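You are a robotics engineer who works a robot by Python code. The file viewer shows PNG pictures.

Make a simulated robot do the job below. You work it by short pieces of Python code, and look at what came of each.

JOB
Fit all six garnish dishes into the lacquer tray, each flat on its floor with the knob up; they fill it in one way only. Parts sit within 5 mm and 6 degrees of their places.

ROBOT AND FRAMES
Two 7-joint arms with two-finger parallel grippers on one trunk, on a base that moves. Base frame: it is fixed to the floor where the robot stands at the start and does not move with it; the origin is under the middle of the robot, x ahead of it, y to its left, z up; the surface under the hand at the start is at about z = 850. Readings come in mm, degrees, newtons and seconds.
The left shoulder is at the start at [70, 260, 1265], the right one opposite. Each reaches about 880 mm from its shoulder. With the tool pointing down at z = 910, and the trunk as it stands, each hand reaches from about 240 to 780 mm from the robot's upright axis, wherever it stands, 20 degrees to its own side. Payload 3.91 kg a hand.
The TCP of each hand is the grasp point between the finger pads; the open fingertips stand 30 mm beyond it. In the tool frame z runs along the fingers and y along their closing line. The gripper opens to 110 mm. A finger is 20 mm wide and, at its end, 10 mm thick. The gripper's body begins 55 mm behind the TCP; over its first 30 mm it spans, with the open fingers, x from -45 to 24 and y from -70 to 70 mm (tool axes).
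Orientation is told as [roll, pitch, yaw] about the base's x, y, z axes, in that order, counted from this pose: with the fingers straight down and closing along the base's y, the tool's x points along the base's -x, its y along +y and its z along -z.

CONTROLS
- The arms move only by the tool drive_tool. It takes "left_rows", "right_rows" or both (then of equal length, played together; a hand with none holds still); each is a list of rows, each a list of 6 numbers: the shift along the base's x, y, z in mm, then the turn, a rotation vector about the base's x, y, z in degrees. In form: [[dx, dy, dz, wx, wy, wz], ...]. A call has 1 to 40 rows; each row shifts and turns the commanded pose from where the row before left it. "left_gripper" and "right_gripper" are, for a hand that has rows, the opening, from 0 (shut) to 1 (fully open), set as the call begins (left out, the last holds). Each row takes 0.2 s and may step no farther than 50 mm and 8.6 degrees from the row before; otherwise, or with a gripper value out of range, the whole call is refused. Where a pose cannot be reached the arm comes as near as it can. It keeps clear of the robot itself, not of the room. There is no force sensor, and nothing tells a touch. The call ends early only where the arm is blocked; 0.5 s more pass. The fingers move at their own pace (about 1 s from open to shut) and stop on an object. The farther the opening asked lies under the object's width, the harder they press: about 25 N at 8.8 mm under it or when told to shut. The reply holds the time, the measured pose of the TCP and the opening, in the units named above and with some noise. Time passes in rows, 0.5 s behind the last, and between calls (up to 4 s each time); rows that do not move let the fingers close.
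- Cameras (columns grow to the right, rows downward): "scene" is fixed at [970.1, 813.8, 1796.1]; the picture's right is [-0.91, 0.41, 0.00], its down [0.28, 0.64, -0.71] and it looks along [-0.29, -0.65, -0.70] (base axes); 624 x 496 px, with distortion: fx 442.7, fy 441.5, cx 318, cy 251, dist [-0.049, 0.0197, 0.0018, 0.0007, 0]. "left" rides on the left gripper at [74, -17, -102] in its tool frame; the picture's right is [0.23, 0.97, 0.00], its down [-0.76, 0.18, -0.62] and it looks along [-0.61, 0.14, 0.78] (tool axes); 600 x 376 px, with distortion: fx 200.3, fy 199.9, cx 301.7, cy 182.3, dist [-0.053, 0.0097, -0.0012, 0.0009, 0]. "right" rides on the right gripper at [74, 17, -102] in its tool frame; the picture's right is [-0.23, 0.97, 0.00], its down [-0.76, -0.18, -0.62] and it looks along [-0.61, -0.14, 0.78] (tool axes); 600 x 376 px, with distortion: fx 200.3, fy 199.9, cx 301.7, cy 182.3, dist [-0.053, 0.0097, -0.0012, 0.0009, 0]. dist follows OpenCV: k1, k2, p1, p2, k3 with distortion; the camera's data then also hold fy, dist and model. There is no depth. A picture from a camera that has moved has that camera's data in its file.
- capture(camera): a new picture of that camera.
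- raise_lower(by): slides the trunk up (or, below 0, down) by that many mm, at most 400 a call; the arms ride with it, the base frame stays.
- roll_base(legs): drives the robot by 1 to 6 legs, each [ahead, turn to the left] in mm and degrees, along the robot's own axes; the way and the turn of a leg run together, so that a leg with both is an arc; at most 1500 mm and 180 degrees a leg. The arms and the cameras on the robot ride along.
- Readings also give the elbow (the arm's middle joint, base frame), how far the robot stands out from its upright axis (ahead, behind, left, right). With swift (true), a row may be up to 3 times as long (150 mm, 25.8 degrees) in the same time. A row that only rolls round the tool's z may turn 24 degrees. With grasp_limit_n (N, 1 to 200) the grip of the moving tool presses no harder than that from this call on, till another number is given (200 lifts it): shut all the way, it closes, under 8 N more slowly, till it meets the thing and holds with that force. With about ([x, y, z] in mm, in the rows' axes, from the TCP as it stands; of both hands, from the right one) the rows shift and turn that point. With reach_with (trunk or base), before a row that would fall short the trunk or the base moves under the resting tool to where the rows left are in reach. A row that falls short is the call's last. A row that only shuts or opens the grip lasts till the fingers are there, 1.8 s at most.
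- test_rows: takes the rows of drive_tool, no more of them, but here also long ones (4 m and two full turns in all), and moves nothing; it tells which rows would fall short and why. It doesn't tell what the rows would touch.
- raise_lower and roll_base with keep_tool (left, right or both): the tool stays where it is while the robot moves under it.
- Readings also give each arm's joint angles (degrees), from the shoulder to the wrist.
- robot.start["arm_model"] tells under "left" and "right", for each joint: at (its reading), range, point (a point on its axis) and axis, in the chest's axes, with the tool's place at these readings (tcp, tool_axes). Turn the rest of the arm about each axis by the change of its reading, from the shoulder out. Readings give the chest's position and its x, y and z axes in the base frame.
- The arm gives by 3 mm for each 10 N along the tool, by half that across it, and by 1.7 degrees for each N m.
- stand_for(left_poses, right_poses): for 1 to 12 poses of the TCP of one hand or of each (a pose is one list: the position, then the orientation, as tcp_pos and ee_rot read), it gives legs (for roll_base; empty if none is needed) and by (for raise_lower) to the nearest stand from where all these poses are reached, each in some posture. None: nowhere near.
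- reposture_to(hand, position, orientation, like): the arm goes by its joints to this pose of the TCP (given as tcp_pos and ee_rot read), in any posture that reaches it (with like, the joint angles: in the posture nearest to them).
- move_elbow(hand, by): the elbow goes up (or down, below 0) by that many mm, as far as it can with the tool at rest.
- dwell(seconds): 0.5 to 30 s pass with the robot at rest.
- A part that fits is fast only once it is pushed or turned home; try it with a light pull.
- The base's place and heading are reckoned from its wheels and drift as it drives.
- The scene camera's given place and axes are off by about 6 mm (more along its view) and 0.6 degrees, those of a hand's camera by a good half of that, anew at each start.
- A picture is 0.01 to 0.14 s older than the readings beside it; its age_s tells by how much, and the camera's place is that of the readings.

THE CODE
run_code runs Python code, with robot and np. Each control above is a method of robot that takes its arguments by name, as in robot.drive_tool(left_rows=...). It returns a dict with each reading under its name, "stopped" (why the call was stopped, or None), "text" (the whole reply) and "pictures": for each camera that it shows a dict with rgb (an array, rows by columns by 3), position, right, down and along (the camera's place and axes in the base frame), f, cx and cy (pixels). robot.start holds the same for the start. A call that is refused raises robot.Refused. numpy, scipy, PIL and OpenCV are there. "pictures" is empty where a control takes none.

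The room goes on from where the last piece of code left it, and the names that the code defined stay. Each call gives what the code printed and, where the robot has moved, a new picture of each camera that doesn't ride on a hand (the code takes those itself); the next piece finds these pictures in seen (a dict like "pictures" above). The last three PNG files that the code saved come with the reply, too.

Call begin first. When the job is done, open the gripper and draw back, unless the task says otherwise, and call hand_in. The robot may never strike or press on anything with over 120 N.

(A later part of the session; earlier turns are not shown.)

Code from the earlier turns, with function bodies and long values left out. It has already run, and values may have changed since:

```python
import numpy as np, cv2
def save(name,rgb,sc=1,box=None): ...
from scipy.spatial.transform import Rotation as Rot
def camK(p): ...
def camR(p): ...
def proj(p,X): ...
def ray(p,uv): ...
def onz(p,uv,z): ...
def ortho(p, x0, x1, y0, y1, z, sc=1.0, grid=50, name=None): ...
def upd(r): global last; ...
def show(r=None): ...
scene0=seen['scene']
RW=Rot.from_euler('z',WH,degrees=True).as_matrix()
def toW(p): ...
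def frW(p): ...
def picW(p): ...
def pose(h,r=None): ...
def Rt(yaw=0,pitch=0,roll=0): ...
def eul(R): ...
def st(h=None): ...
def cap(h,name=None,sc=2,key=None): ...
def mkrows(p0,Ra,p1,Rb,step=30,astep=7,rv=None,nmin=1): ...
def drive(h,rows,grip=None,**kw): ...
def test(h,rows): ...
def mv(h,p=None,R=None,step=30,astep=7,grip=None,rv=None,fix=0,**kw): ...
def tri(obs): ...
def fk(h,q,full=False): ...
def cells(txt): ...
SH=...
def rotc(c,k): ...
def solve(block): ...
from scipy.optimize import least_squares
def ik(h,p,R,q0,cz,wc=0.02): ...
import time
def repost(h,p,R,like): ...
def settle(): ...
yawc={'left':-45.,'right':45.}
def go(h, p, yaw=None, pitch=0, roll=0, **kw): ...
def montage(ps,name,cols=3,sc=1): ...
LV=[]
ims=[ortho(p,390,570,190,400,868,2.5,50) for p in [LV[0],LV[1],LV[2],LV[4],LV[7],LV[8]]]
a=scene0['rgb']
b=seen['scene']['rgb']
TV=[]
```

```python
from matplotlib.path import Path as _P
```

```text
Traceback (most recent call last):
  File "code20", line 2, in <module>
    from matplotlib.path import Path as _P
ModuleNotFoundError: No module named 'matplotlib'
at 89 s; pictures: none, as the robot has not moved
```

```python
from scipy.ndimage import map_coordinates, gaussian_filter1d
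MP={'left':[(415,247),(443,250),(445,300),(375,418),(780,478),(733,355),(752,318),(770,320),(825,380),(893,487),(908,490),(985,607),(975,615),(1062,752),(0,752),(0,717),(180,540),(165,517),(172,505),(148,475),(195,425),(200,410),(238,378),(262,380),(355,285),(385,282)],
'right':[(430,312),(450,308),(470,345),(428,455),(812,390),(752,280),(752,240),(780,237),(808,268),(838,272),(925,365),(940,365),(977,400),(965,430),(998,475),(985,497),(1030,520),(1200,735),(1200,752),(115,752),(245,580),(232,570),(275,500),(297,465),(322,458),(382,360),(402,355)]}
MASK={}
for h in MP:
    m=np.zeros((376,600),np.uint8);cv2.fillPoly(m,[(np.array(MP[h])/2).round().astype(np.int32)],1);MASK[h]=cv2.dilate(m,np.ones((9,9),np.uint8))
G=dict(c=41.,g=1.,zr=873.,zt=850.,t=3.)   # pitch, inset, rim z, table z, wall
for h in('left','right'):
    for i in range(6): G[f'{h}{i}']=0.
def cor(p,G_=None):
    G_=G_ or G;h=p.get('hand')
    if not h: return p
    R=camR(p);d=np.array([G_[f'{h}{i}'] for i in range(6)])
    R2=Rot.from_rotvec(np.radians(d[3:])).as_matrix()@R
    q=dict(p);q['position']=p['position']+d[:3]@R;q['right'],q['down'],q['along']=R2;return q
def outline(cs):
    E={}
    for x,y in cs:
        v=[(x-.5,y-.5),(x+.5,y-.5),(x+.5,y+.5),(x-.5,y+.5)]
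        for a,b in zip(v,v[1:]+v[:1]):
            if (b,a) in E: del E[(b,a)]
            else: E[(a,b)]=1
    nx={a:b for a,b in E};a=min(nx);pts=[a]
    while nx[pts[-1]]!=a: pts.append(nx[pts[-1]])
    pts=np.array(pts);keep=[i for i in range(len(pts)) if abs(np.cross(np.r_[pts[i]-pts[i-1],0],np.r_[pts[(i+1)%len(pts)]-pts[i],0])[2])>1e-6]
    return pts[keep]   # CCW
OUT={n:outline(c)-np.mean(c,0) for n,c in SH.items()}   # origin: centroid of cells
def inset(P,g):
    d1=P-np.roll(P,1,0);d1/=np.linalg.norm(d1,axis=1)[:,None];d2=np.roll(d1,-1,0)
    n1=np.c_[-d1[:,1],d1[:,0]];n2=np.c_[-d2[:,1],d2[:,0]]
    return P+g*(n1+n2)
def R2(a): a=np.radians(a);return np.array([[np.cos(a),-np.sin(a)],[np.sin(a),np.cos(a)]])
def poly(o,G_,extra=0):
    n=o.split('_')[0]
    if n=='tray': P=np.array([[-1,-1],[1,-1],[1,1],[-1,1.]])*G_['tho']; P=inset(P,extra)
    else: P=inset(OUT[n]*G_['c'],G_['g']+extra)
    return P@R2(G_[o+'a']).T+[G_[o+'x'],G_[o+'y']]
def zs(o,G_):
    if o.startswith('tray'): return G_['zt'],G_['tzr']
    dz=G_.get(o+'z',0);return G_['zt']+dz,G_['zr']+dz
def inpoly(P,pts):
    P=P.astype(np.float32);return np.array([cv2.pointPolygonTest(P,(float(a),float(b)),True) for a,b in pts])
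def occluded(X,C,G_,objs,own):
    # rays from X to camera against solid prisms
    occ=np.zeros(len(X),bool)
    for o in objs:
        if o.startswith('tray') and o!=own: 
            continue
        P=poly(o,G_);z0,z1=zs(o,G_)
        if np.min(np.linalg.norm(X[:,:2]-P.mean(0),axis=1))>220: continue
        for f in(0.15,0.4,0.7,1.0):
            z=X[:,2]+(z1-X[:,2])*f;ok=z>X[:,2]+0.5
            if not ok.any(): continue
            Q=X+(C-X)*((z-X[:,2])/(C[2]-X[:,2]))[:,None]
            occ|=ok&(inpoly(P,Q[:,:2])>-0.0)
        if not o.startswith('tray'):
            k=knobxy(o,G_)
            for z in np.arange(z1-4,z1+21,4):
                Q=X+(C-X)*((z-X[:,2])/(C[2]-X[:,2]))[:,None]
                occ|=np.linalg.norm(Q[:,:2]-k,axis=1)<13
    return occ
KN={n:np.zeros(2) for n in SH}
def knobxy(o,G_): return R2(G_[o+'a'])@KN[o.split('_')[0]]+[G_[o+'x'],G_[o+'y']]
def lab(p):
    if 'lab' not in p: p['lab']=cv2.cvtColor(p['rgb'].astype(np.float32)/255,cv2.COLOR_RGB2Lab)
    return p['lab']
def edgepts(o,G_,idx,fr,top):
    P=poly(o,G_);z0,z1=zs(o,G_);Q=P[idx]+(P[(idx+1)%len(P)]-P[idx])*fr[:,None]
    return np.c_[Q,np.where(top,z1,z0)]
def measure(p,o,G_,objs,rad=4,toponly=False,wL=0.35):
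    q=cor(p,G_);P=poly(o,G_);C=q['position'];idx=[];fr=[];top=[]
    for i in range(len(P)):
        a,b=P[i],P[(i+1)%len(P)];L=np.linalg.norm(b-a);nrm=np.array([(b-a)[1],-(b-a)[0]])/L
        facing=(C[:2]-a)@nrm
        if facing>0 and toponly: continue
        for s_ in np.arange(7,L-6,6 if L<150 else 9): idx.append(i);fr.append(s_/L);top.append(facing<=0)
    if not idx: return None
    idx=np.array(idx);fr=np.array(fr);top=np.array(top)
    X=edgepts(o,G_,idx,fr,top);X2=edgepts(o,G_,idx,fr+1e-3,top)
    uv=proj(q,X);T=proj(q,X2)-uv;T/=np.linalg.norm(T,axis=1)[:,None]+1e-12;N=np.c_[-T[:,1],T[:,0]]
    H,Wd=p['rgb'].shape[:2]
    ok=(uv[:,0]>6)&(uv[:,0]<Wd-7)&(uv[:,1]>6)&(uv[:,1]<H-7)
    if ok.sum()<3: return None
    mk=p.get('mask',MASK.get(p.get('hand')))
    if mk is not None: ok[ok]&=mk[uv[ok,1].round().astype(int),uv[ok,0].round().astype(int)]==0
    if ok.sum()<3: return None
    ok[ok]&=~occluded(X[ok],C,G_,objs,o)
    if ok.sum()<3: return None
    idx,fr,top,uv,T,N=[v[ok] for v in(idx,fr,top,uv,T,N)]
    ss=np.arange(-rad-1,rad+1.01,0.25);tt=np.arange(-2,2.1,1)
    S=uv[:,None,None,:]+ss[None,:,None,None]*N[:,None,None,:]+tt[None,None,:,None]*T[:,None,None,:]
    L_=lab(p);pr_=np.stack([map_coordinates(L_[...,k],[S[...,1],S[...,0]],order=1,mode='nearest').mean(2) for k in range(3)],-1)
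    pr_[...,0]*=(1.0 if o.startswith('tray') else wL)
    gr=np.linalg.norm(gaussian_filter1d(pr_,2.5,axis=1,order=1,mode='nearest'),axis=2)*4
    w=gr*np.exp(-0.5*(ss/(rad*0.9))**2);j=w[:,4:-4].argmax(1)+4
    ar=np.arange(len(j))
    for _ in range(4):
        j=np.clip(j+(gr[ar,j+1]>gr[ar,j]).astype(int)-(gr[ar,j-1]>gr[ar,j]).astype(int),1,len(ss)-2)
    a,b,c=gr[ar,j-1],gr[ar,j],gr[ar,j+1];off=ss[j]+0.25*np.clip(0.5*(a-c)/(a-2*b+c-1e-9),-1,1)
    good=(b>2.0)&(np.abs(off)<rad)
    if good.sum()<3: return None
    return dict(p=p,o=o,idx=idx[good],fr=fr[good],top=top[good],uv=(uv+off[:,None]*N)[good],N=N[good])
def fit(pairs,free,rads=(6,4,2.5,2),objs=None,verbose=True,prior=None,**kw):
    objs=objs or sorted({o for p,o in pairs})
    for rad in rads:
        M=[m for m in(measure(p,o,G,objs,rad,**kw) for p,o in pairs) if m]
        x0=np.array([G[k] for k in free])
        def res(x,split=False):
            G_=dict(G);G_.update(zip(free,x));cc={};out=[]
            for m in M:
                if id(m['p']) not in cc: cc[id(m['p'])]=cor(m['p'],G_)
                out.append(((proj(cc[id(m['p'])],edgepts(m['o'],G_,m['idx'],m['fr'],m['top']))-m['uv'])*m['N']).sum(1))
            if split: return out
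            return np.concatenate(out+[(x-x0)*0.02])
        s_=least_squares(res,x0,loss='cauchy',f_scale=max(0.35,rad/5),x_scale=1.0,diff_step=None,max_nfev=25)
        G.update(zip(free,map(float,s_.x)))
    r_=s_.fun;sig=1.48*np.median(np.abs(r_))
    if verbose:
        sd=np.sqrt(np.diag(np.linalg.pinv(s_.jac.T@s_.jac)))*sig
        print('n',len(r_),'sigma px %.2f'%sig,{k:(round(G[k],2),round(float(e),2)) for k,e in zip(free,sd)})
    return M,res(s_.x,True)
def overlay(p,objs,sc=3,box=None,M=None,inner=False):
    q=cor(p);im=cv2.resize(p['rgb'],None,fx=sc,fy=sc,interpolation=cv2.INTER_CUBIC)
    def pl_(X,col):
        X=np.concatenate([np.linspace(a,b,8) for a,b in zip(X,np.roll(X,-1,0))]);uv=proj(q,X)
        if uv.min()<-5000: return
        cv2.polylines(im,[(((uv+.5)*sc-.5)*16).round().astype(np.int32)],True,col,1,cv2.LINE_AA,4)
    for o in objs:
        P=poly(o,G);z0,z1=zs(o,G);pl_(np.c_[P,np.full(len(P),z1)],(255,0,255));pl_(np.c_[P,np.full(len(P),z0)],(0,255,255))
    for m in M or []:
        if m['p'] is p:
            for u in m['uv']: cv2.circle(im,tuple(((u+.5)*sc-.5).round().astype(int)),1,(255,255,0),-1)
    if box is not None: im=im[box[1]*sc:box[3]*sc,box[0]*sc:box[2]*sc]
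    return im
def around(p,o,w=80,hh=70):
    u=proj(cor(p),np.r_[G[o+'x'],G[o+'y'],865]);x=int(np.clip(u[0]-w,0,600-2*w));y=int(np.clip(u[1]-hh,0,376-2*hh));return (x,y,x+2*w,y+2*hh)
def setp(o,x,y,a): G[o+'x']=float(x);G[o+'y']=float(y);G[o+'a']=float(a)
def P3(o): return [o+'x',o+'y',o+'a']
setp('white',484,323,57);setp('yellow',605,175,-7);setp('tray',527,-8,0);G['tho']=115.;G['tzr']=870.
LC=[f'left{i}' for i in range(6)]
t0=time.time()
M,_=fit([(p,'white') for p in LV[1:]],P3('white')+LC+['c','g','zr','zt'],rads=(7,5,3,2))
print(time.time()-t0)
montage([overlay(p,['white'],3,around(p,'white'),M) for p in LV[1:]],'m.png',4)
```

```text
n 303 sigma px 0.26 {'whitex': (483.64, 0.1), 'whitey': (322.88, 0.15), 'whitea': (58.74, 0.14), 'left0': (-2.71, 0.24), 'left1': (-17.67, 4.0), 'left2': (23.3, 5.09), 'left3': (-0.09, 0.06), 'left4': (-1.37, 0.08), 'left5': (1.06, 0.09), 'c': (39.93, 0.11), 'g': (0.69, 0.06), 'zr': (847.76, 6.28), 'zt': (829.83, 6.27)}
2.904475688934326
at 89 s; pictures: m.png
```

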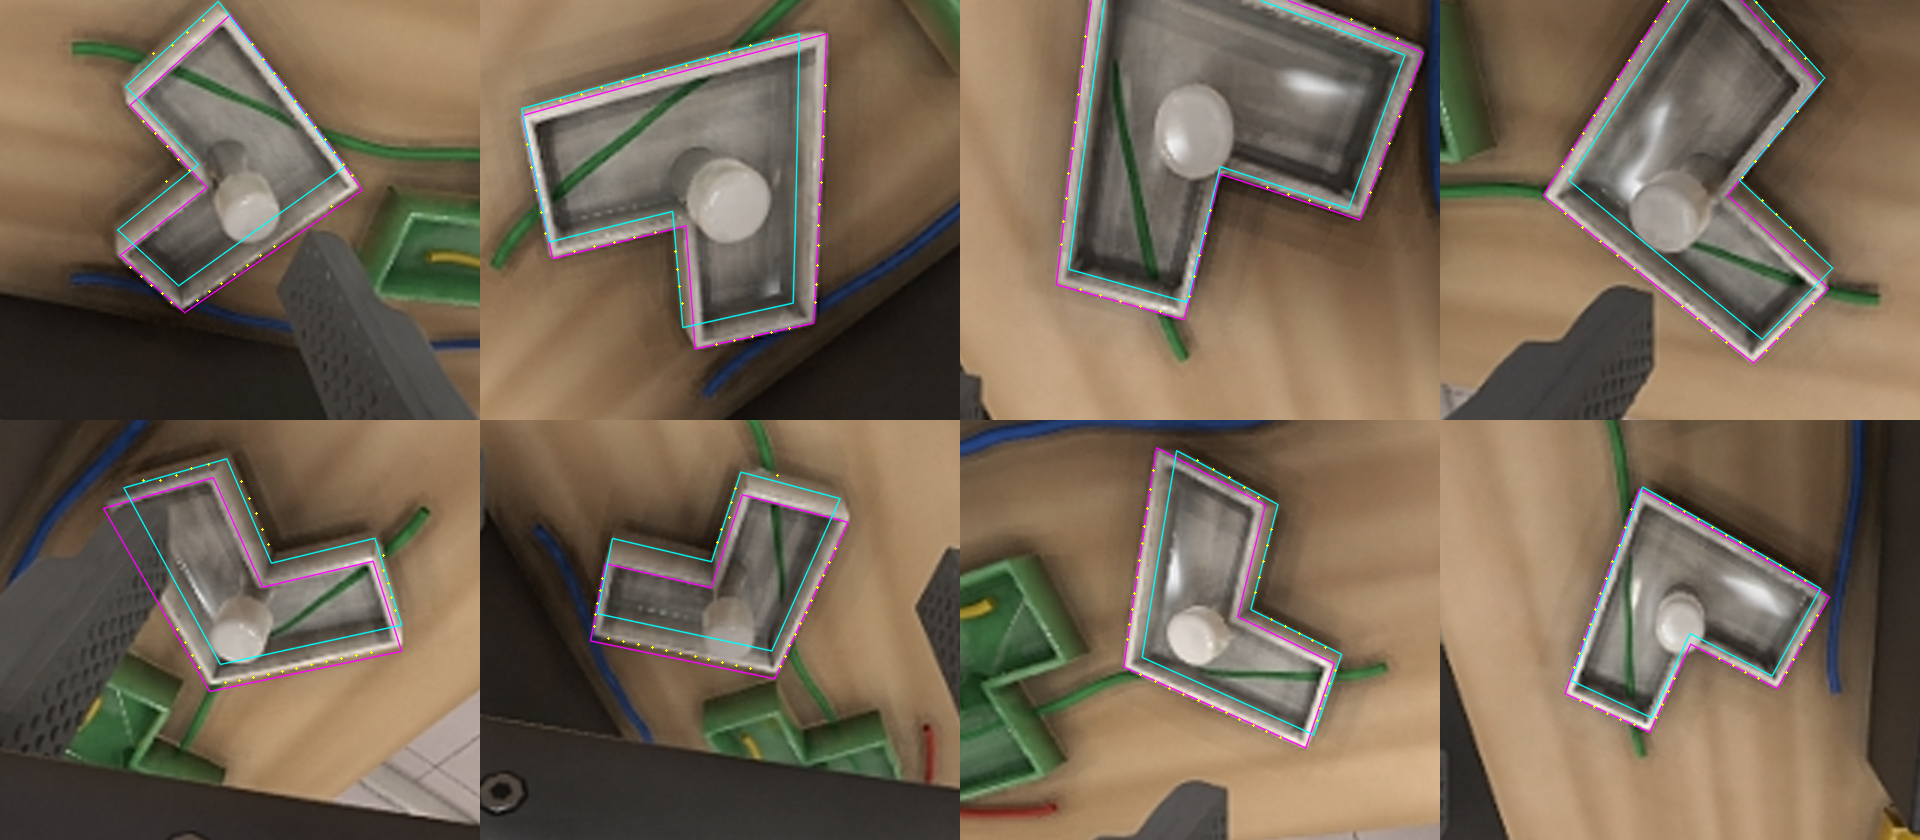

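```python
XV=[]
for p,yaw,pi,ro in [([470,250,1000],-110,0,0),([450,330,1000],-40,25,0),([400,330,990],-40,-20,0),([480,400,1000],-60,0,25),([480,400,1000],-60,0,-25),([490,450,970],-20,0,0),([480,450,970],-150,0,0),([530,620,990],-130,0,0),([530,630,980],0,0,0),([520,620,980],-60,0,0)]:
    go('left',p,yaw,pi,ro);settle();XV.append(cap('left'));st('left')
montage(XV[1:],'m.png')
```

```text
left p [471.1 252.6 999.6] rpy [   0.2   -0.3 -110.1] grip 110.1 q [113.5, 35.3, -125.9, 129.0, -61.2, 1.7, 68.1] elb [ 427.  456. 1380.] stopped None
left p [448.8 327.9 999.2] rpy [ -0.2  25.3 -39.8] grip 110.1 q [111.6, 31.3, -130.4, 117.8, -76.4, 20.0, 127.1] elb [ 441.  435. 1370.] stopped None
left p [408.6 330.6 992.2] rpy [ -0.1 -13.8 -40.2] grip 110.1 q [124.9, 58.3, -145.8, 143.9, -49.0, -16.1, 121.9] elb [ 315.  571. 1369.] stopped None
left p [479.  399.9 999.4] rpy [ 25.    0.  -59.7] grip 110.1 q [115.5, 53.4, -133.3, 137.4, -72.2, -29.2, 109.9] elb [ 352.  549. 1352.] stopped None
left p [481.5 398.9 999.4] rpy [-24.8  -0.3 -60.1] grip 110.1 q [110.0, 52.1, -128.4, 98.9, -73.6, 32.6, 71.6] elb [ 364.  541. 1339.] stopped None
left p [489.4 449.7 970.6] rpy [ -0.4  -0.1 -19.9] grip 110.1 q [109.9, 62.9, -126.1, 111.3, -69.6, 2.2, 116.1] elb [ 312.  582. 1317.] stopped None
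left p [480.3 450.9 969.8] rpy [ 1.000e-01  0.000e+00 -1.498e+02] grip 110.1 q [112.5, 63.6, -129.0, 113.8, -69.0, 1.7, -12.7] elb [ 305.  586. 1321.] stopped None
left p [529.5 620.  990.6] rpy [   0.2    0.2 -130.2] grip 110.1 q [111.9, 64.8, -131.4, 75.4, -71.3, 14.1, -30.6] elb [ 298.  589. 1320.] stopped None
left p [528.8 629.1 980.9] rpy [-0.   0.1 -0. ] grip 110.1 q [103.2, 66.1, -118.2, 70.4, -76.5, 10.5, 94.2] elb [ 300.  594. 1294.] stopped None
left p [522.2 620.  979.3] rpy [ -0.3   0.  -60. ] grip 110.1 q [109.0, 66.4, -127.4, 75.9, -72.5, 12.1, 38.9] elb [ 293.  593. 1307.] stopped None
at 117 s; pictures: scene, m.png
```

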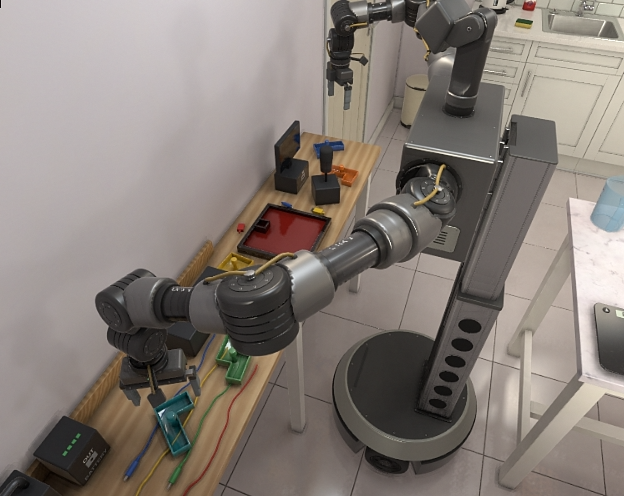

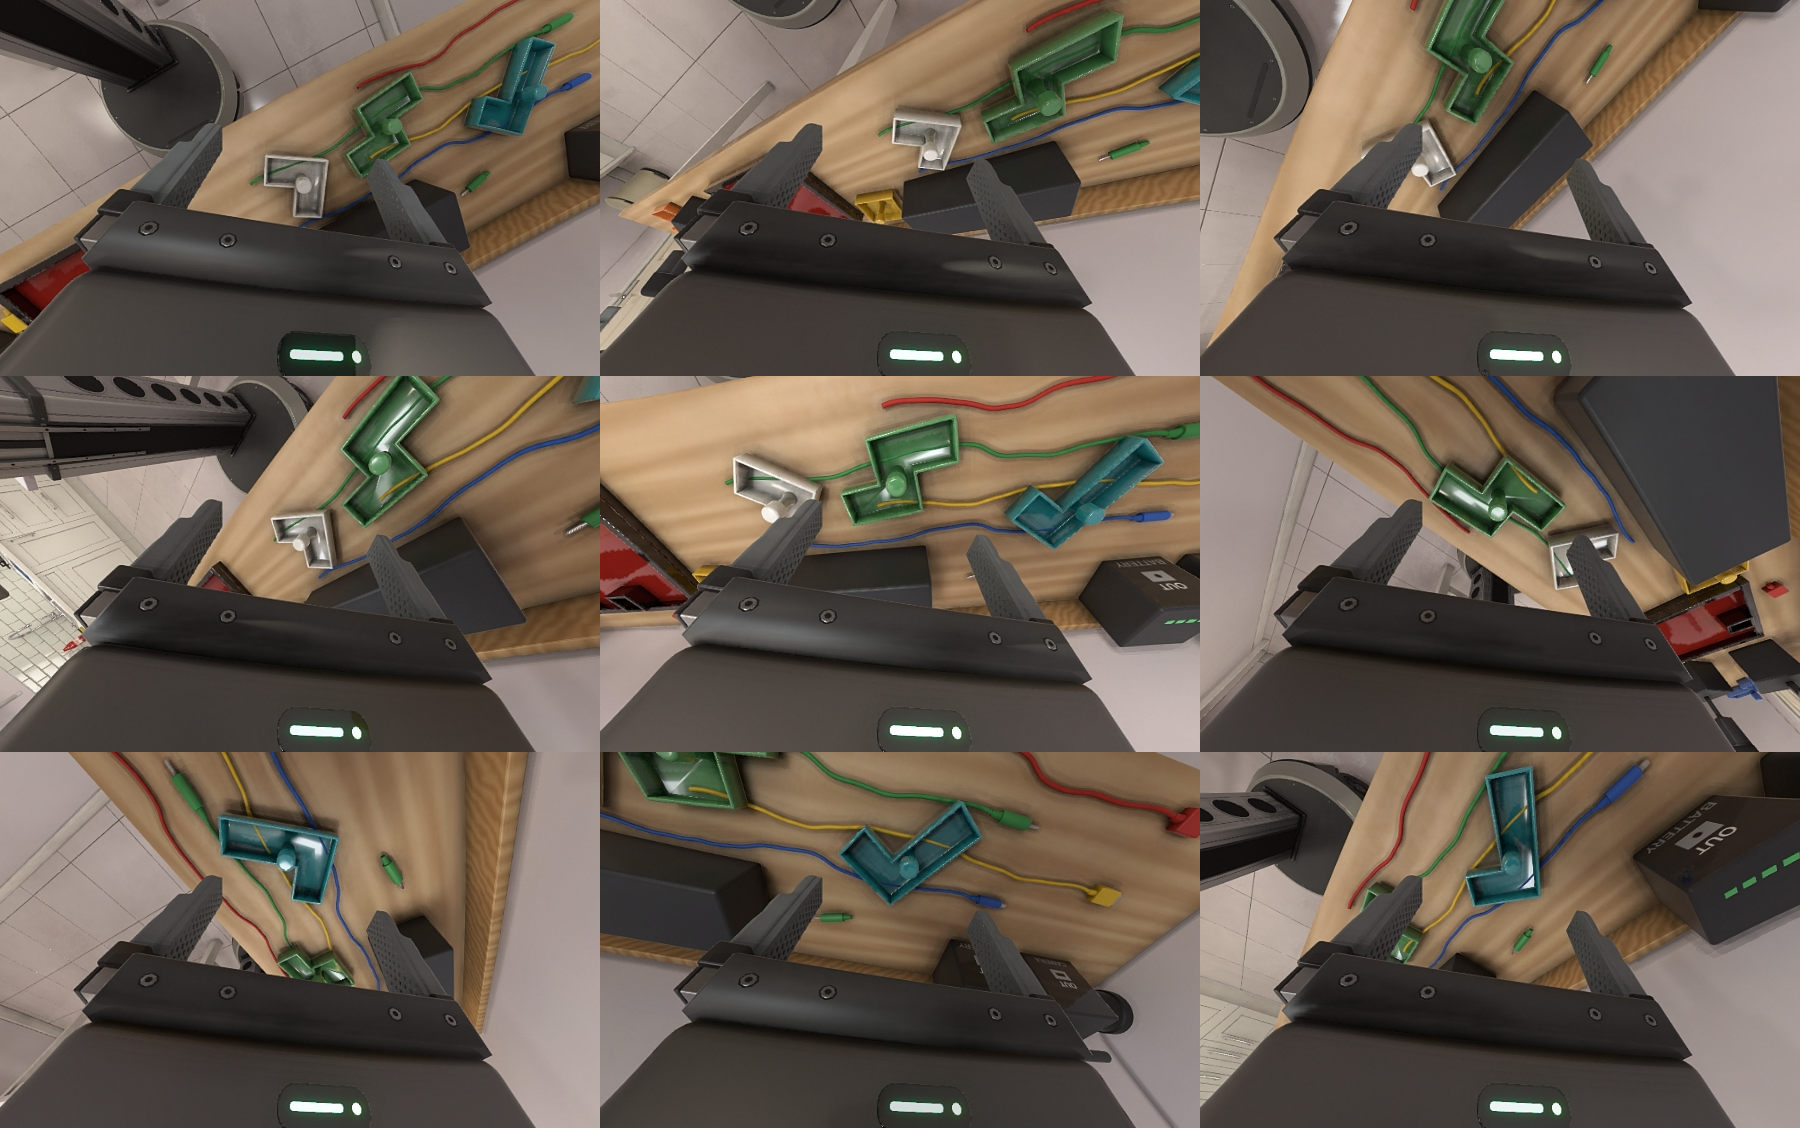

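```python
G.update(left0=-2.7,left1=0,left2=0,zt=850.,zr=870.,c=40.,g=.7)
d=camR(LV[1])@np.array([0,0,-1.]); dd=np.array([-2.71,-17.67,23.3]); dd-=d*(dd@d); print(dd)
G.update(left0=dd[0],left1=dd[1],left2=dd[2])
fit([(p,'white') for p in LV[1:]],P3('white')+['zr','zt'],rads=(5,3))
setp('green',475,452,5);setp('teal',523,633,-35)
fit([(p,'green') for p in XV[1:7]],P3('green'),rads=(9,6,4))
fit([(p,'teal') for p in XV[7:]],P3('teal'),rads=(9,6,4))
fit([(p,'yellow') for p in [TV[4],TV[5],TV[6],LV[6],LV[3]]],P3('yellow'),rads=(9,6,4))
fit([(p,'tray') for p in TV],P3('tray')+['tho','tzr'],rads=(9,6,4))
pairs=[(p,'white') for p in LV[1:]+XV[:6]]+[(p,'green') for p in XV[1:7]+[LV[4],LV[7],LV[1]]]+[(p,'teal') for p in XV[7:]+[XV[1],XV[5]]]+[(p,'yellow') for p in [TV[4],TV[5],TV[6],LV[6],LV[3],LV[0]]]+[(p,'tray') for p in TV]
OB=['white','green','teal','yellow','tray']
M,rs=fit(pairs,sum([P3(o) for o in OB],[])+LC+['c','g','zr','zt','tho','tzr'],rads=(5,3,2.5,2))
print([(m['o'],len(r_),round(float(np.median(np.abs(r_))),2)) for m,r_ in zip(M,rs)])
montage([overlay(p,[o],3,around(p,o),M) for p,o in pairs[4:8]+pairs[10:14]+pairs[18:20]+pairs[23:25]+pairs[28:32]],'m.png',4)
montage([overlay(p,['tray'],2,(100,0,500,230),M) for p in [TV[0],TV[2],TV[4],TV[7]]],'m2.png',2)
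```

```text
[-2.59588715  0.50001995  0.38352976]
n 305 sigma px 0.41 {'whitex': (483.71, 0.05), 'whitey': (322.85, 0.05), 'whitea': (58.79, 0.09), 'zr': (876.48, 0.16), 'zt': (858.11, 0.39)}
n 284 sigma px 1.29 {'greenx': (470.68, 0.22), 'greeny': (450.94, 0.23), 'greena': (8.07, 0.34)}
n 161 sigma px 0.74 {'tealx': (519.71, 0.18), 'tealy': (632.58, 0.17), 'teala': (-35.55, 0.21)}
n 187 sigma px 1.52 {'yellowx': (607.57, 0.37), 'yellowy': (177.54, 0.34), 'yellowa': (-6.45, 0.75)}
n 565 sigma px 0.74 {'trayx': (524.96, 0.1), 'trayy': (-5.19, 0.1), 'traya': (1.14, 0.06), 'tho': (113.85, 0.14), 'tzr': (876.13, 0.26)}
n 1913 sigma px 0.50 {'whitex': (484.83, 0.07), 'whitey': (321.84, 0.07), 'whitea': (57.28, 0.13), 'greenx': (471.87, 0.09), 'greeny': (448.06, 0.09), 'greena': (6.79, 0.11), 'tealx': (520.14, 0.14), 'tealy': (632.46, 0.13), 'teala': (-36.89, 0.15), 'yellowx': (608.26, 0.14), 'yellowy': (175.28, 0.11), 'yellowa': (-7.22, 0.21), 'trayx': (523.85, 0.07), 'trayy': (-5.46, 0.07), 'traya': (-0.36, 0.05), 'left0': (0.62, 0.14), 'left1': (-2.59, 0.21), 'left2': (4.4, 0.17), 'left3': (0.13, 0.04), 'left4': (-0.15, 0.03), 'left5': (0.05, 0.03), 'c': (39.91, 0.08), 'g': (0.91, 0.08), 'zr': (873.43, 0.22), 'zt': (854.22, 0.25), 'tho': (111.92, 0.11), 'tzr': (874.37, 0.29)}
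[('white', 36, 0.56), ('white', 41, 0.49), ('white', 30, 0.8), ('white', 40, 0.14), ('white', 33, 1.19), ('white', 34, 0.22), ('white', 42, 0.13), ('white', 40, 0.56), ('white', 29, 0.28), ('white', 40, 0.46), ('white', 29, 0.05), ('white', 18, 0.17), ('white', 35, 0.34), ('white', 12, 0.19), ('green', 43, 0.53), ('green', 50, 0.18), ('green', 40, 0.5), ('green', 47, 0.17), ('green', 52, 0.29), ('green', 37, 0.65), ('green', 43, 0.67), ('green', 45, 0.29), ('green', 43, 0.94), ('teal', 50, 0.24), ('teal', 50, 0.77), ('teal', 52, 0.45), ('teal', 37, 0.43), ('teal', 48, 0.36), ('yellow', 44, 0.18), ('yellow', 44, 1.43), ('yellow', 44, 0.26), ('yellow', 33, 1.05), ('yellow', 28, 0.63), ('yellow', 41, 0.22), ('tray', 85, 0.14), ('tray', 66, 0.28), ('tray', 66, 0.23), ('tray', 62, 0.2), ('tray', 74, 0.41), ('tray', 51, 0.43), ('tray', 47, 0.39), ('tray', 58, 0.28), ('tray', 47, 0.68)]
at 117 s; pictures: m.png, m2.png
```

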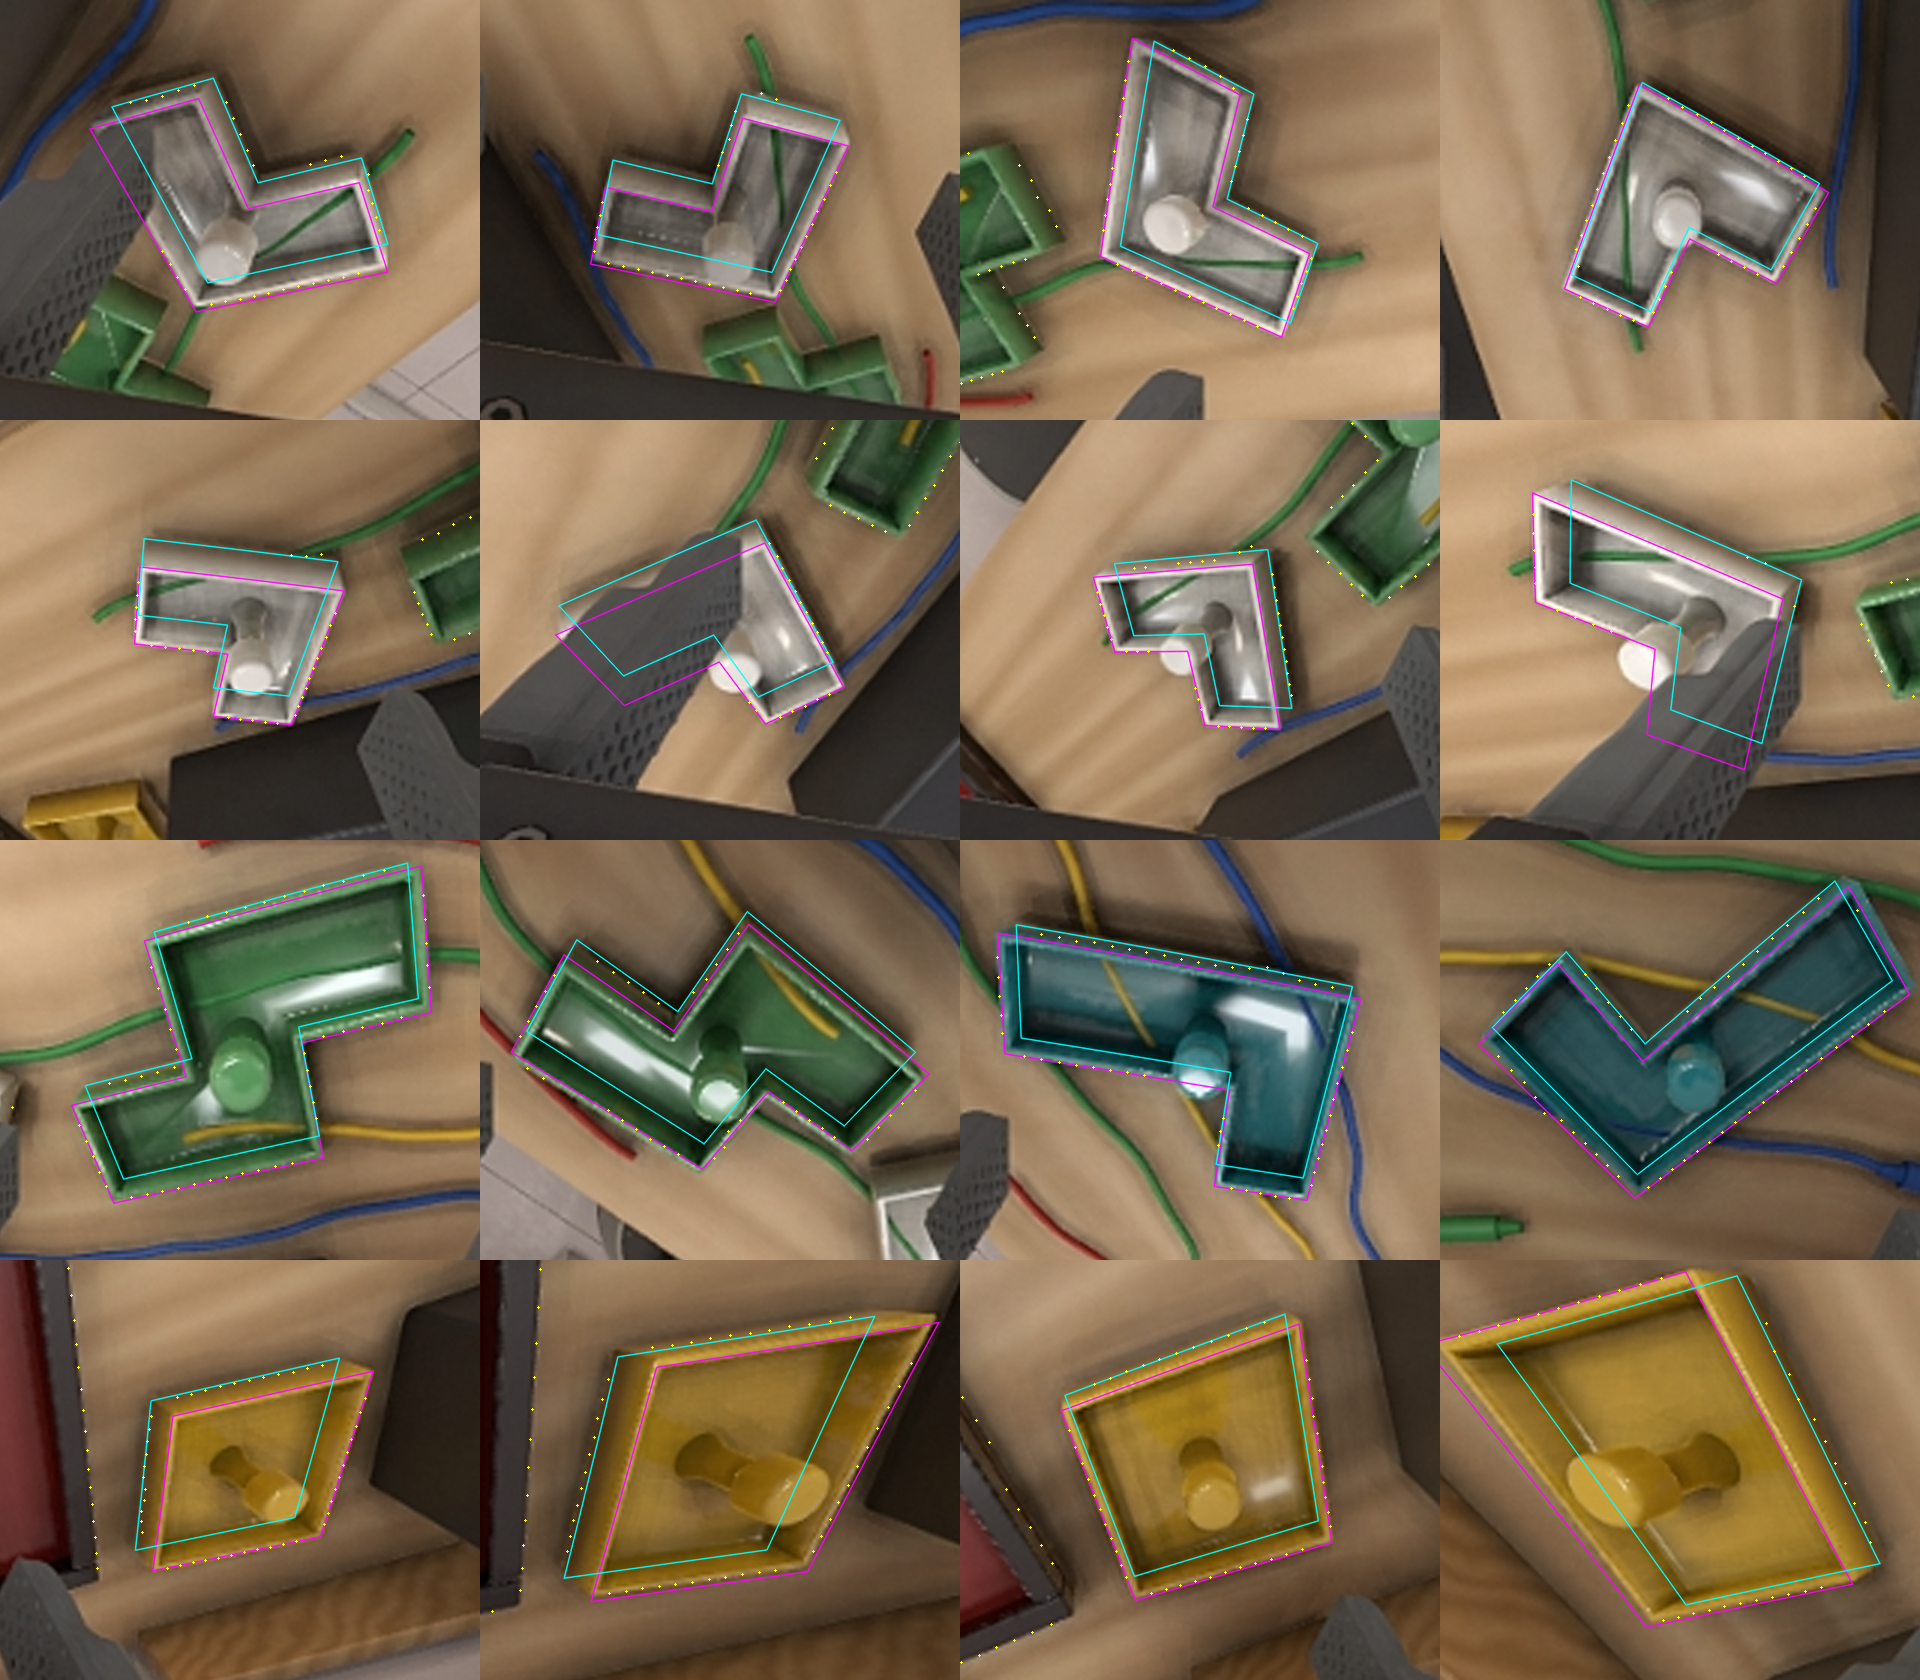

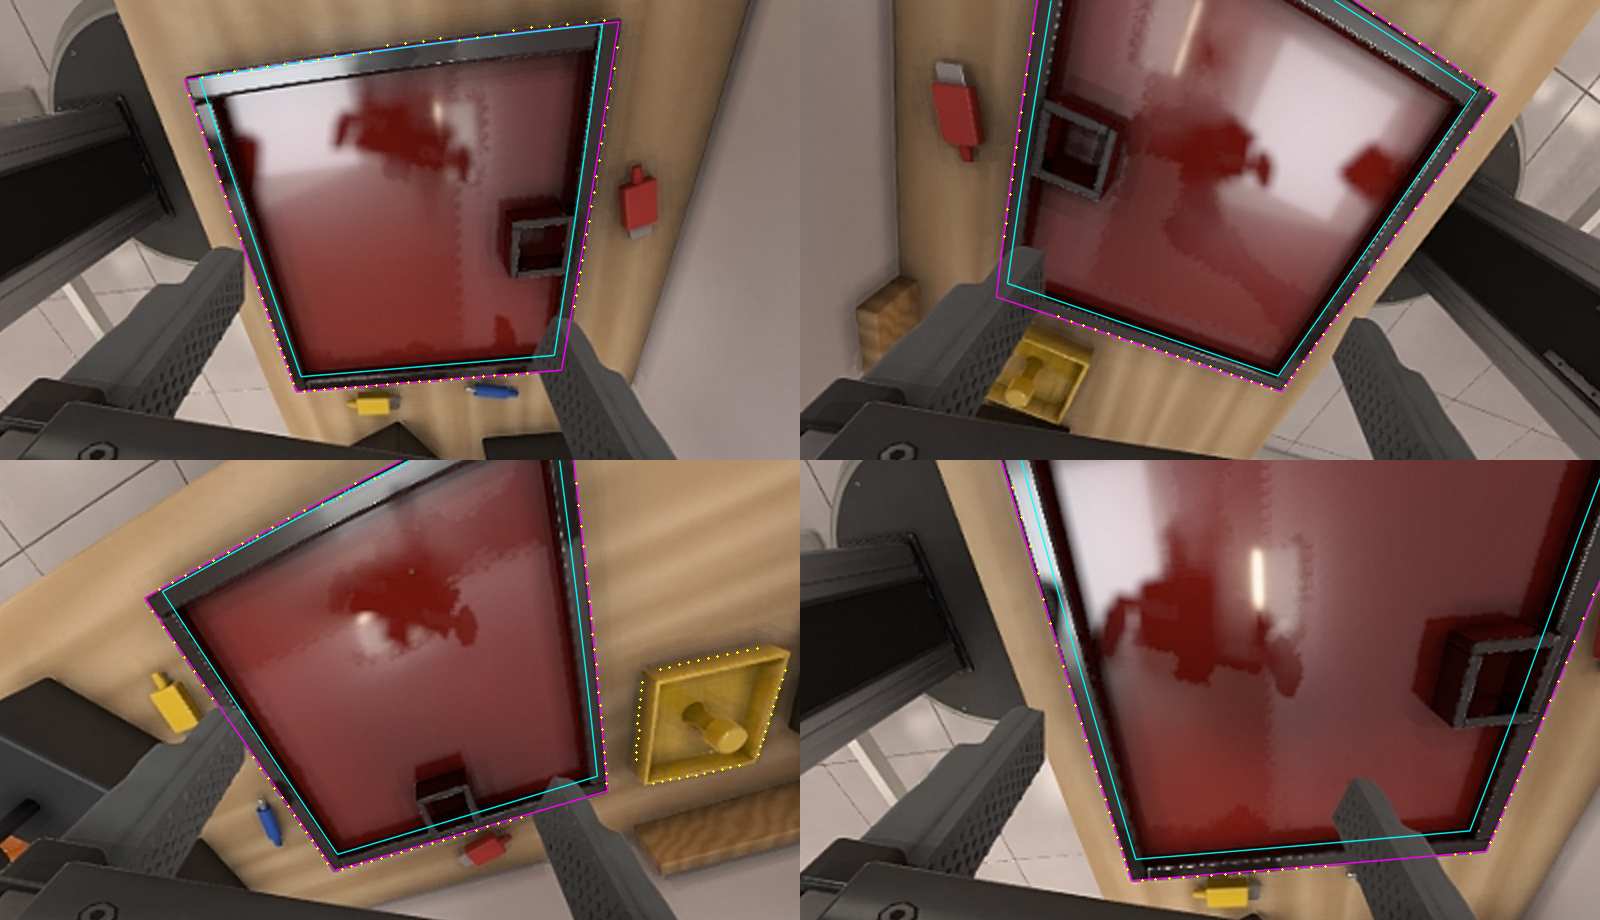

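```python
def cor(p,G_=None):
    G_=G_ or G;h=p.get('hand')
    if not h: return p
    R=camR(p);d=np.array([G_[f'{h}{i}'] for i in range(6)])
    R2_=Rot.from_rotvec(np.radians(d[3:])).as_matrix()@R
    q=dict(p);q['position']=p['position']+d[:3]@R
    v=p.get('vid')
    if v is not None:
        q['position']=q['position']+[G_.get(f'v{v}_{i}',0) for i in range(3)]
        R2_=R2_@Rot.from_rotvec(np.radians([G_.get(f'v{v}_{i}',0) for i in range(3,6)])).as_matrix().T
    q['right'],q['down'],q['along']=R2_
    q['f']=p['f']+G_.get(h+'f',0);q['fy']=p['fy']+G_.get(h+'f',0)+G_.get(h+'fy',0);q['cx']=p['cx']+G_.get(h+'cx',0);q['cy']=p['cy']+G_.get(h+'cy',0)
    q['dist']=np.array(p['dist'])+[G_.get(h+'k1',0)*.01,0,0,0,0]
    return q
Gb=dict(G)
for k in['f','fy','cx','cy','k1']: G['left'+k]=0.
base=sum([P3(o) for o in OB],[])+LC+['c','g','zr','zt','tho','tzr']
M,rs=fit(pairs,base+['left'+k for k in['f','fy','cx','cy','k1']],rads=(3,2.5,2))
print([(m['o'],len(r_),round(float(np.median(np.abs(r_))),2)) for m,r_ in zip(M,rs)])
ALL=LV+TV+XV
for i,p in enumerate(ALL): p['vid']=i
Gi=dict(G)
for i,p in enumerate(ALL):
    pp=[x for x in pairs if x[0] is p]
    if not pp: continue
    for k in range(6): G[f'v{i}_{k}']=0.
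    M_,r_=fit(pp,[f'v{i}_{k}' for k in(0,1,2,5)],rads=(3,2),objs=OB,verbose=False)
    print(i,p['tcp'].round(),eul(p['Rtool']).round(),[round(G[f'v{i}_{k}'],2) for k in(0,1,2,5)],round(1.48*np.median(np.abs(np.concatenate(r_))),2))
```

```text
n 1941 sigma px 0.50 {'whitex': (485.0, 0.09), 'whitey': (321.75, 0.08), 'whitea': (57.3, 0.14), 'greenx': (472.07, 0.09), 'greeny': (447.82, 0.09), 'greena': (6.76, 0.1), 'tealx': (518.96, 0.15), 'tealy': (633.26, 0.14), 'teala': (-37.11, 0.14), 'yellowx': (608.23, 0.13), 'yellowy': (174.81, 0.12), 'yellowa': (-7.47, 0.25), 'trayx': (523.79, 0.07), 'trayy': (-5.54, 0.07), 'traya': (-0.48, 0.05), 'left0': (-0.14, 0.21), 'left1': (-2.27, 0.32), 'left2': (3.95, 0.45), 'left3': (-0.09, 0.13), 'left4': (-0.01, 0.03), 'left5': (-0.04, 0.03), 'c': (39.86, 0.07), 'g': (0.78, 0.07), 'zr': (873.38, 0.22), 'zt': (854.81, 0.26), 'tho': (111.91, 0.15), 'tzr': (874.26, 0.33), 'leftf': (0.79, 0.35), 'leftfy': (-0.12, 0.22), 'leftcx': (-1.03, 0.22), 'leftcy': (-0.64, 0.52), 'leftk1': (0.03, 0.06)}
[('white', 36, 0.55), ('white', 41, 0.32), ('white', 30, 0.58), ('white', 39, 0.31), ('white', 33, 1.06), ('white', 34, 0.3), ('white', 42, 0.12), ('white', 40, 0.69), ('white', 29, 0.38), ('white', 40, 0.56), ('white', 29, 0.08), ('white', 18, 0.16), ('white', 35, 0.37), ('white', 15, 0.49), ('green', 43, 0.55), ('green', 50, 0.16), ('green', 40, 0.72), ('green', 47, 0.13), ('green', 52, 0.21), ('green', 37, 0.51), ('green', 43, 0.41), ('green', 45, 0.1), ('green', 41, 0.73), ('teal', 50, 1.25), ('teal', 54, 0.36), ('teal', 49, 0.41), ('teal', 50, 0.4), ('teal', 51, 0.35), ('yellow', 44, 0.41), ('yellow', 44, 1.31), ('yellow', 44, 0.46), ('yellow', 33, 0.71), ('yellow', 28, 0.19), ('yellow', 39, 0.17), ('tray', 85, 0.28), ('tray', 66, 0.22), ('tray',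 66, 0.17), ('tray', 62, 0.24), ('tray', 74, 0.34), ('tray', 51, 0.38), ('tray', 55, 0.44), ('tray', 58, 0.46), ('tray', 47, 0.84)]
0 [ 474.  264. 1040.] [ -0.  -0. -45.] [-6.36, 8.59, 11.88, -0.12] 0.22
1 [475. 268. 960.] [ 0.  0. -0.] [0.33, 0.85, -0.14, 0.11] 0.3
2 [470. 257. 960.] [  0.   0. -60.] [-0.74, 0.45, 0.12, -0.15] 0.25
3 [471. 261. 960.] [  -0.   -0. -120.] [-0.66, -0.4, -0.16, 0.13] 0.16
4 [471. 260. 960.] [  0.  -0. 180.] [0.46, -0.66, 0.86, -0.11] 0.42
5 [469. 260. 959.] [  0.   0. 120.] [-1.07, 2.47, -1.05, 0.14] 0.14
6 [468. 263. 962.] [ 0. -0. 60.] [1.22, 0.04, 1.84, 0.05] 0.18
7 [ 440.  229. 1038.] [ -0.   0. 160.] [0.06, 0.38, -0.66, 0.13] 0.25
8 [ 482.  299. 1029.] [   0.   -0. -110.] [1.18, -0.02, 0.73, -0.08] 0.08
9 [ 520.   27. 1032.] [   0.    0. -110.] [-0.49, -0.82, -1.25, -0.3] 0.24
10 [ 530.   -6. 1029.] [  -0.   -0. -180.] [-1.1, -0.7, -0.86, -0.03] 0.12
11 [ 5.30e+02 -1.00e+00  1.02e+03] [  0.   0. 100.] [0.19, -0.01, 0.47, 0.01] 0.12
12 [5.170e+02 1.000e+00 1.021e+03] [ -0.   0. -90.] [-0.24, -0.86, -1.12, -0.04] 0.13
13 [ 4.990e+02 -1.000e+00  1.019e+03] [  0.  -0. -35.] [-0.53, 0.11, -0.77, 0.07] 0.29
14 [571. -10. 971.] [ -0.   0. -30.] [0.52, 0.68, 0.69, -0.05] 0.29
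15 [589. 147. 981.] [ -0.  -0. -40.] [-0.05, -0.7, 0.08, 0.04] 0.18
16 [469.  -8. 958.] [   0.    0. -110.] [0.49, 1.3, 0.02, -0.17] 0.1
17 [492.   1. 961.] [  0.  -0. 170.] [0.7, -0.61, -0.8, 0.01] 0.1
18 [ 471.  253. 1000.] [   0.   -0. -110.] [0.54, -0.28, -1.01, 0.06] 0.07
19 [449. 328. 999.] [ -0.  25. -40.] [0.51, 0.59, -0.17, -0.02] 0.51
20 [409. 331. 992.] [ -0. -14. -40.] [0.1, -0.08, -0.15, 0.05] 0.13
21 [479. 400. 999.] [ 25.   0. -60.] [0.96, -1.11, -1.67, -0.0] 0.18
22 [482. 399. 999.] [-25.  -0. -60.] [-0.08, -0.33, -0.16, 0.01] 0.2
23 [489. 450. 971.] [ -0.  -0. -20.] [0.26, -0.11, -0.12, 0.02] 0.45
24 [480. 451. 970.] [   0.    0. -150.] [1.48, -1.48, -2.64, -1.12] 0.44
25 [530. 620. 991.] [   0.    0. -130.] [0.43, 1.07, -0.31, -0.75] 0.46
26 [529. 629. 981.] [-0.  0. -0.] [1.05, 0.02, -1.69, -0.06] 0.14
27 [522. 620. 979.] [ -0.   0. -60.] [-0.3, 0.44, -2.13, -0.26] 0.08
at 117 s; pictures: none, as the robot has not moved
```

```python
from scipy.sparse import lil_matrix
def fit(pairs,free,rads=(6,4,2.5,2),objs=None,verbose=True,views=False,sv=(0.8,0.15),prior=None,**kw):
    objs=objs or sorted({o for p,o in pairs});free=list(free);nf=len(free)
    pri=dict(prior or {})
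    if views:
        for v in sorted({p['vid'] for p,o in pairs}):
            for k in range(6):
                n=f'v{v}_{k}';G.setdefault(n,0.);free.append(n);pri[n]=(0,sv[k//3])
    pk=[k for k in free if k in pri];pi_=np.array([free.index(k) for k in pk],int);pm=np.array([pri[k][0] for k in pk]);ps=np.array([pri[k][1] for k in pk])
    for rad in rads:
        M=[m for m in(measure(p,o,G,objs,rad,**kw) for p,o in pairs) if m]
        x=np.array([G[k] for k in free]);fs=max(0.3,rad/6)
        def r1(m,G_): return ((proj(cor(m['p'],G_),edgepts(m['o'],G_,m['idx'],m['fr'],m['top']))-m['uv'])*m['N']).sum(1)
        for it in range(4):
            G_=dict(G);G_.update(zip(free,x));A=np.eye(len(x))*1e-3;b=np.zeros(len(x));rs=[]
            for m in M:
                r_=r1(m,G_);rs.append(r_);ids=[];J=[]
                for j,k in enumerate(free):
                    if k[0]=='v' and not k.startswith(f"v{m['p'].get('vid')}_"): continue
                    if k[:-1] in OBJN() and k[:-1]!=m['o']: continue
                    G_[k]+=1e-3;J.append((r1(m,G_)-r_)/1e-3);G_[k]-=1e-3;ids.append(j)
                if not ids: continue
                J=np.array(J).T;w=1/(1+(r_/fs)**2)/(0.4**2)
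                A[np.ix_(ids,ids)]+=J.T@(J*w[:,None]);b[ids]-=J.T@(w*r_)
            if len(pk): A[pi_,pi_]+=1/ps**2;b[pi_]-=(x[pi_]-pm)/ps**2
            x=x+np.linalg.solve(A,b)
        G.update(zip(free,map(float,x)))
    rs=[r1(m,G) for m in M];r_=np.concatenate(rs);sd=np.sqrt(np.diag(np.linalg.inv(A)))
    if verbose: print('n',len(r_),'sigma px %.2f'%(1.48*np.median(np.abs(r_))),{k:(round(G[k],2),round(float(e),2)) for k,e in zip(free[:nf],sd)})
    return M,rs
def OBJN(): return {k[:-1] for k in G if k.endswith('a') and k[:-1]+'x' in G}
G.clear();G.update(Gb)
t0=time.time()
M,rs=fit(pairs,base,rads=(3,2.5,2,2),views=True,prior={k:(0,3 if int(k[-1])<3 else .35) for k in LC});print(time.time()-t0)
print([(m['o'],len(r_),round(float(np.median(np.abs(r_))),2)) for m,r_ in zip(M,rs)])
print(np.array([[G.get(f'v{i}_{k}',0) for k in range(6)] for i in range(len(ALL))]).std(0))
g=lambda p: dict(cor(p),rgb=(255*(p['rgb']/255.)**0.6).astype(np.uint8))
montage([ortho(g(p),400,660,-130,120,G['tzr'],3,50) for p in (TV[0],TV[7],TV[1],TV[5])],'m.png',2)
montage([cv2.resize(LV[6]['rgb'][0:140,30:200],None,fx=5,fy=5,interpolation=cv2.INTER_CUBIC),cv2.resize(TV[5]['rgb'][30:170,410:580],None,fx=5,fy=5,interpolation=cv2.INTER_CUBIC)],'m2.png',2)
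```

```text
n 1930 sigma px 0.18 {'whitex': (485.11, 0.23), 'whitey': (321.35, 0.23), 'whitea': (57.21, 0.09), 'greenx': (472.34, 0.29), 'greeny': (447.72, 0.28), 'greena': (6.58, 0.09), 'tealx': (519.2, 0.45), 'tealy': (633.14, 0.45), 'teala': (-37.04, 0.11), 'yellowx': (608.3, 0.31), 'yellowy': (174.85, 0.3), 'yellowa': (-7.57, 0.13), 'trayx': (523.55, 0.33), 'trayy': (-5.46, 0.32), 'traya': (-0.45, 0.08), 'left0': (1.1, 0.25), 'left1': (-1.45, 0.75), 'left2': (3.97, 0.92), 'left3': (0.02, 0.05), 'left4': (-0.03, 0.06), 'left5': (0.02, 0.06), 'c': (39.85, 0.06), 'g': (0.8, 0.04), 'zr': (874.28, 1.17), 'zt': (855.09, 1.17), 'tho': (112.09, 0.28), 'tzr': (875.59, 1.27)}
10.261494636535645
[('white', 35, 0.11), ('white', 41, 0.24), ('white', 30, 0.06), ('white', 39, 0.13), ('white', 35, 0.12), ('white', 37, 0.1), ('white', 42, 0.09), ('white', 40, 0.06), ('white', 29, 0.06), ('white', 40, 0.19), ('white', 29, 0.05), ('white', 18, 0.14), ('white', 35, 0.2), ('white', 12, 0.03), ('green', 43, 0.3), ('green', 50, 0.17), ('green', 40, 0.1), ('green', 47, 0.07), ('green', 52, 0.27), ('green', 51, 0.2), ('green', 43, 0.24), ('green', 45, 0.17), ('green', 39, 0.23), ('teal', 50, 0.25), ('teal', 55, 0.62), ('teal', 52, 0.1), ('teal', 51, 0.27), ('teal', 51, 0.14), ('yellow', 44, 0.34), ('yellow', 44, 0.28), ('yellow', 44, 0.21), ('yellow', 44, 0.11), ('yellow', 28, 0.13), ('yellow', 38, 0.08), ('tray', 85, 0.21), ('tray', 65, 0.08), ('tray', 66, 0.08), ('tray', 60, 0.06), ('tray', 74, 0.08), ('tray', 52, 0.07), ('tray', 49, 0.09), ('tray', 59, 0.06), ('tray', 47, 0.07)]
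[0.59076874 0.50000828 0.62252708 0.0729758  0.08684686 0.05856153]
at 117 s; pictures: m.png, m2.png
```

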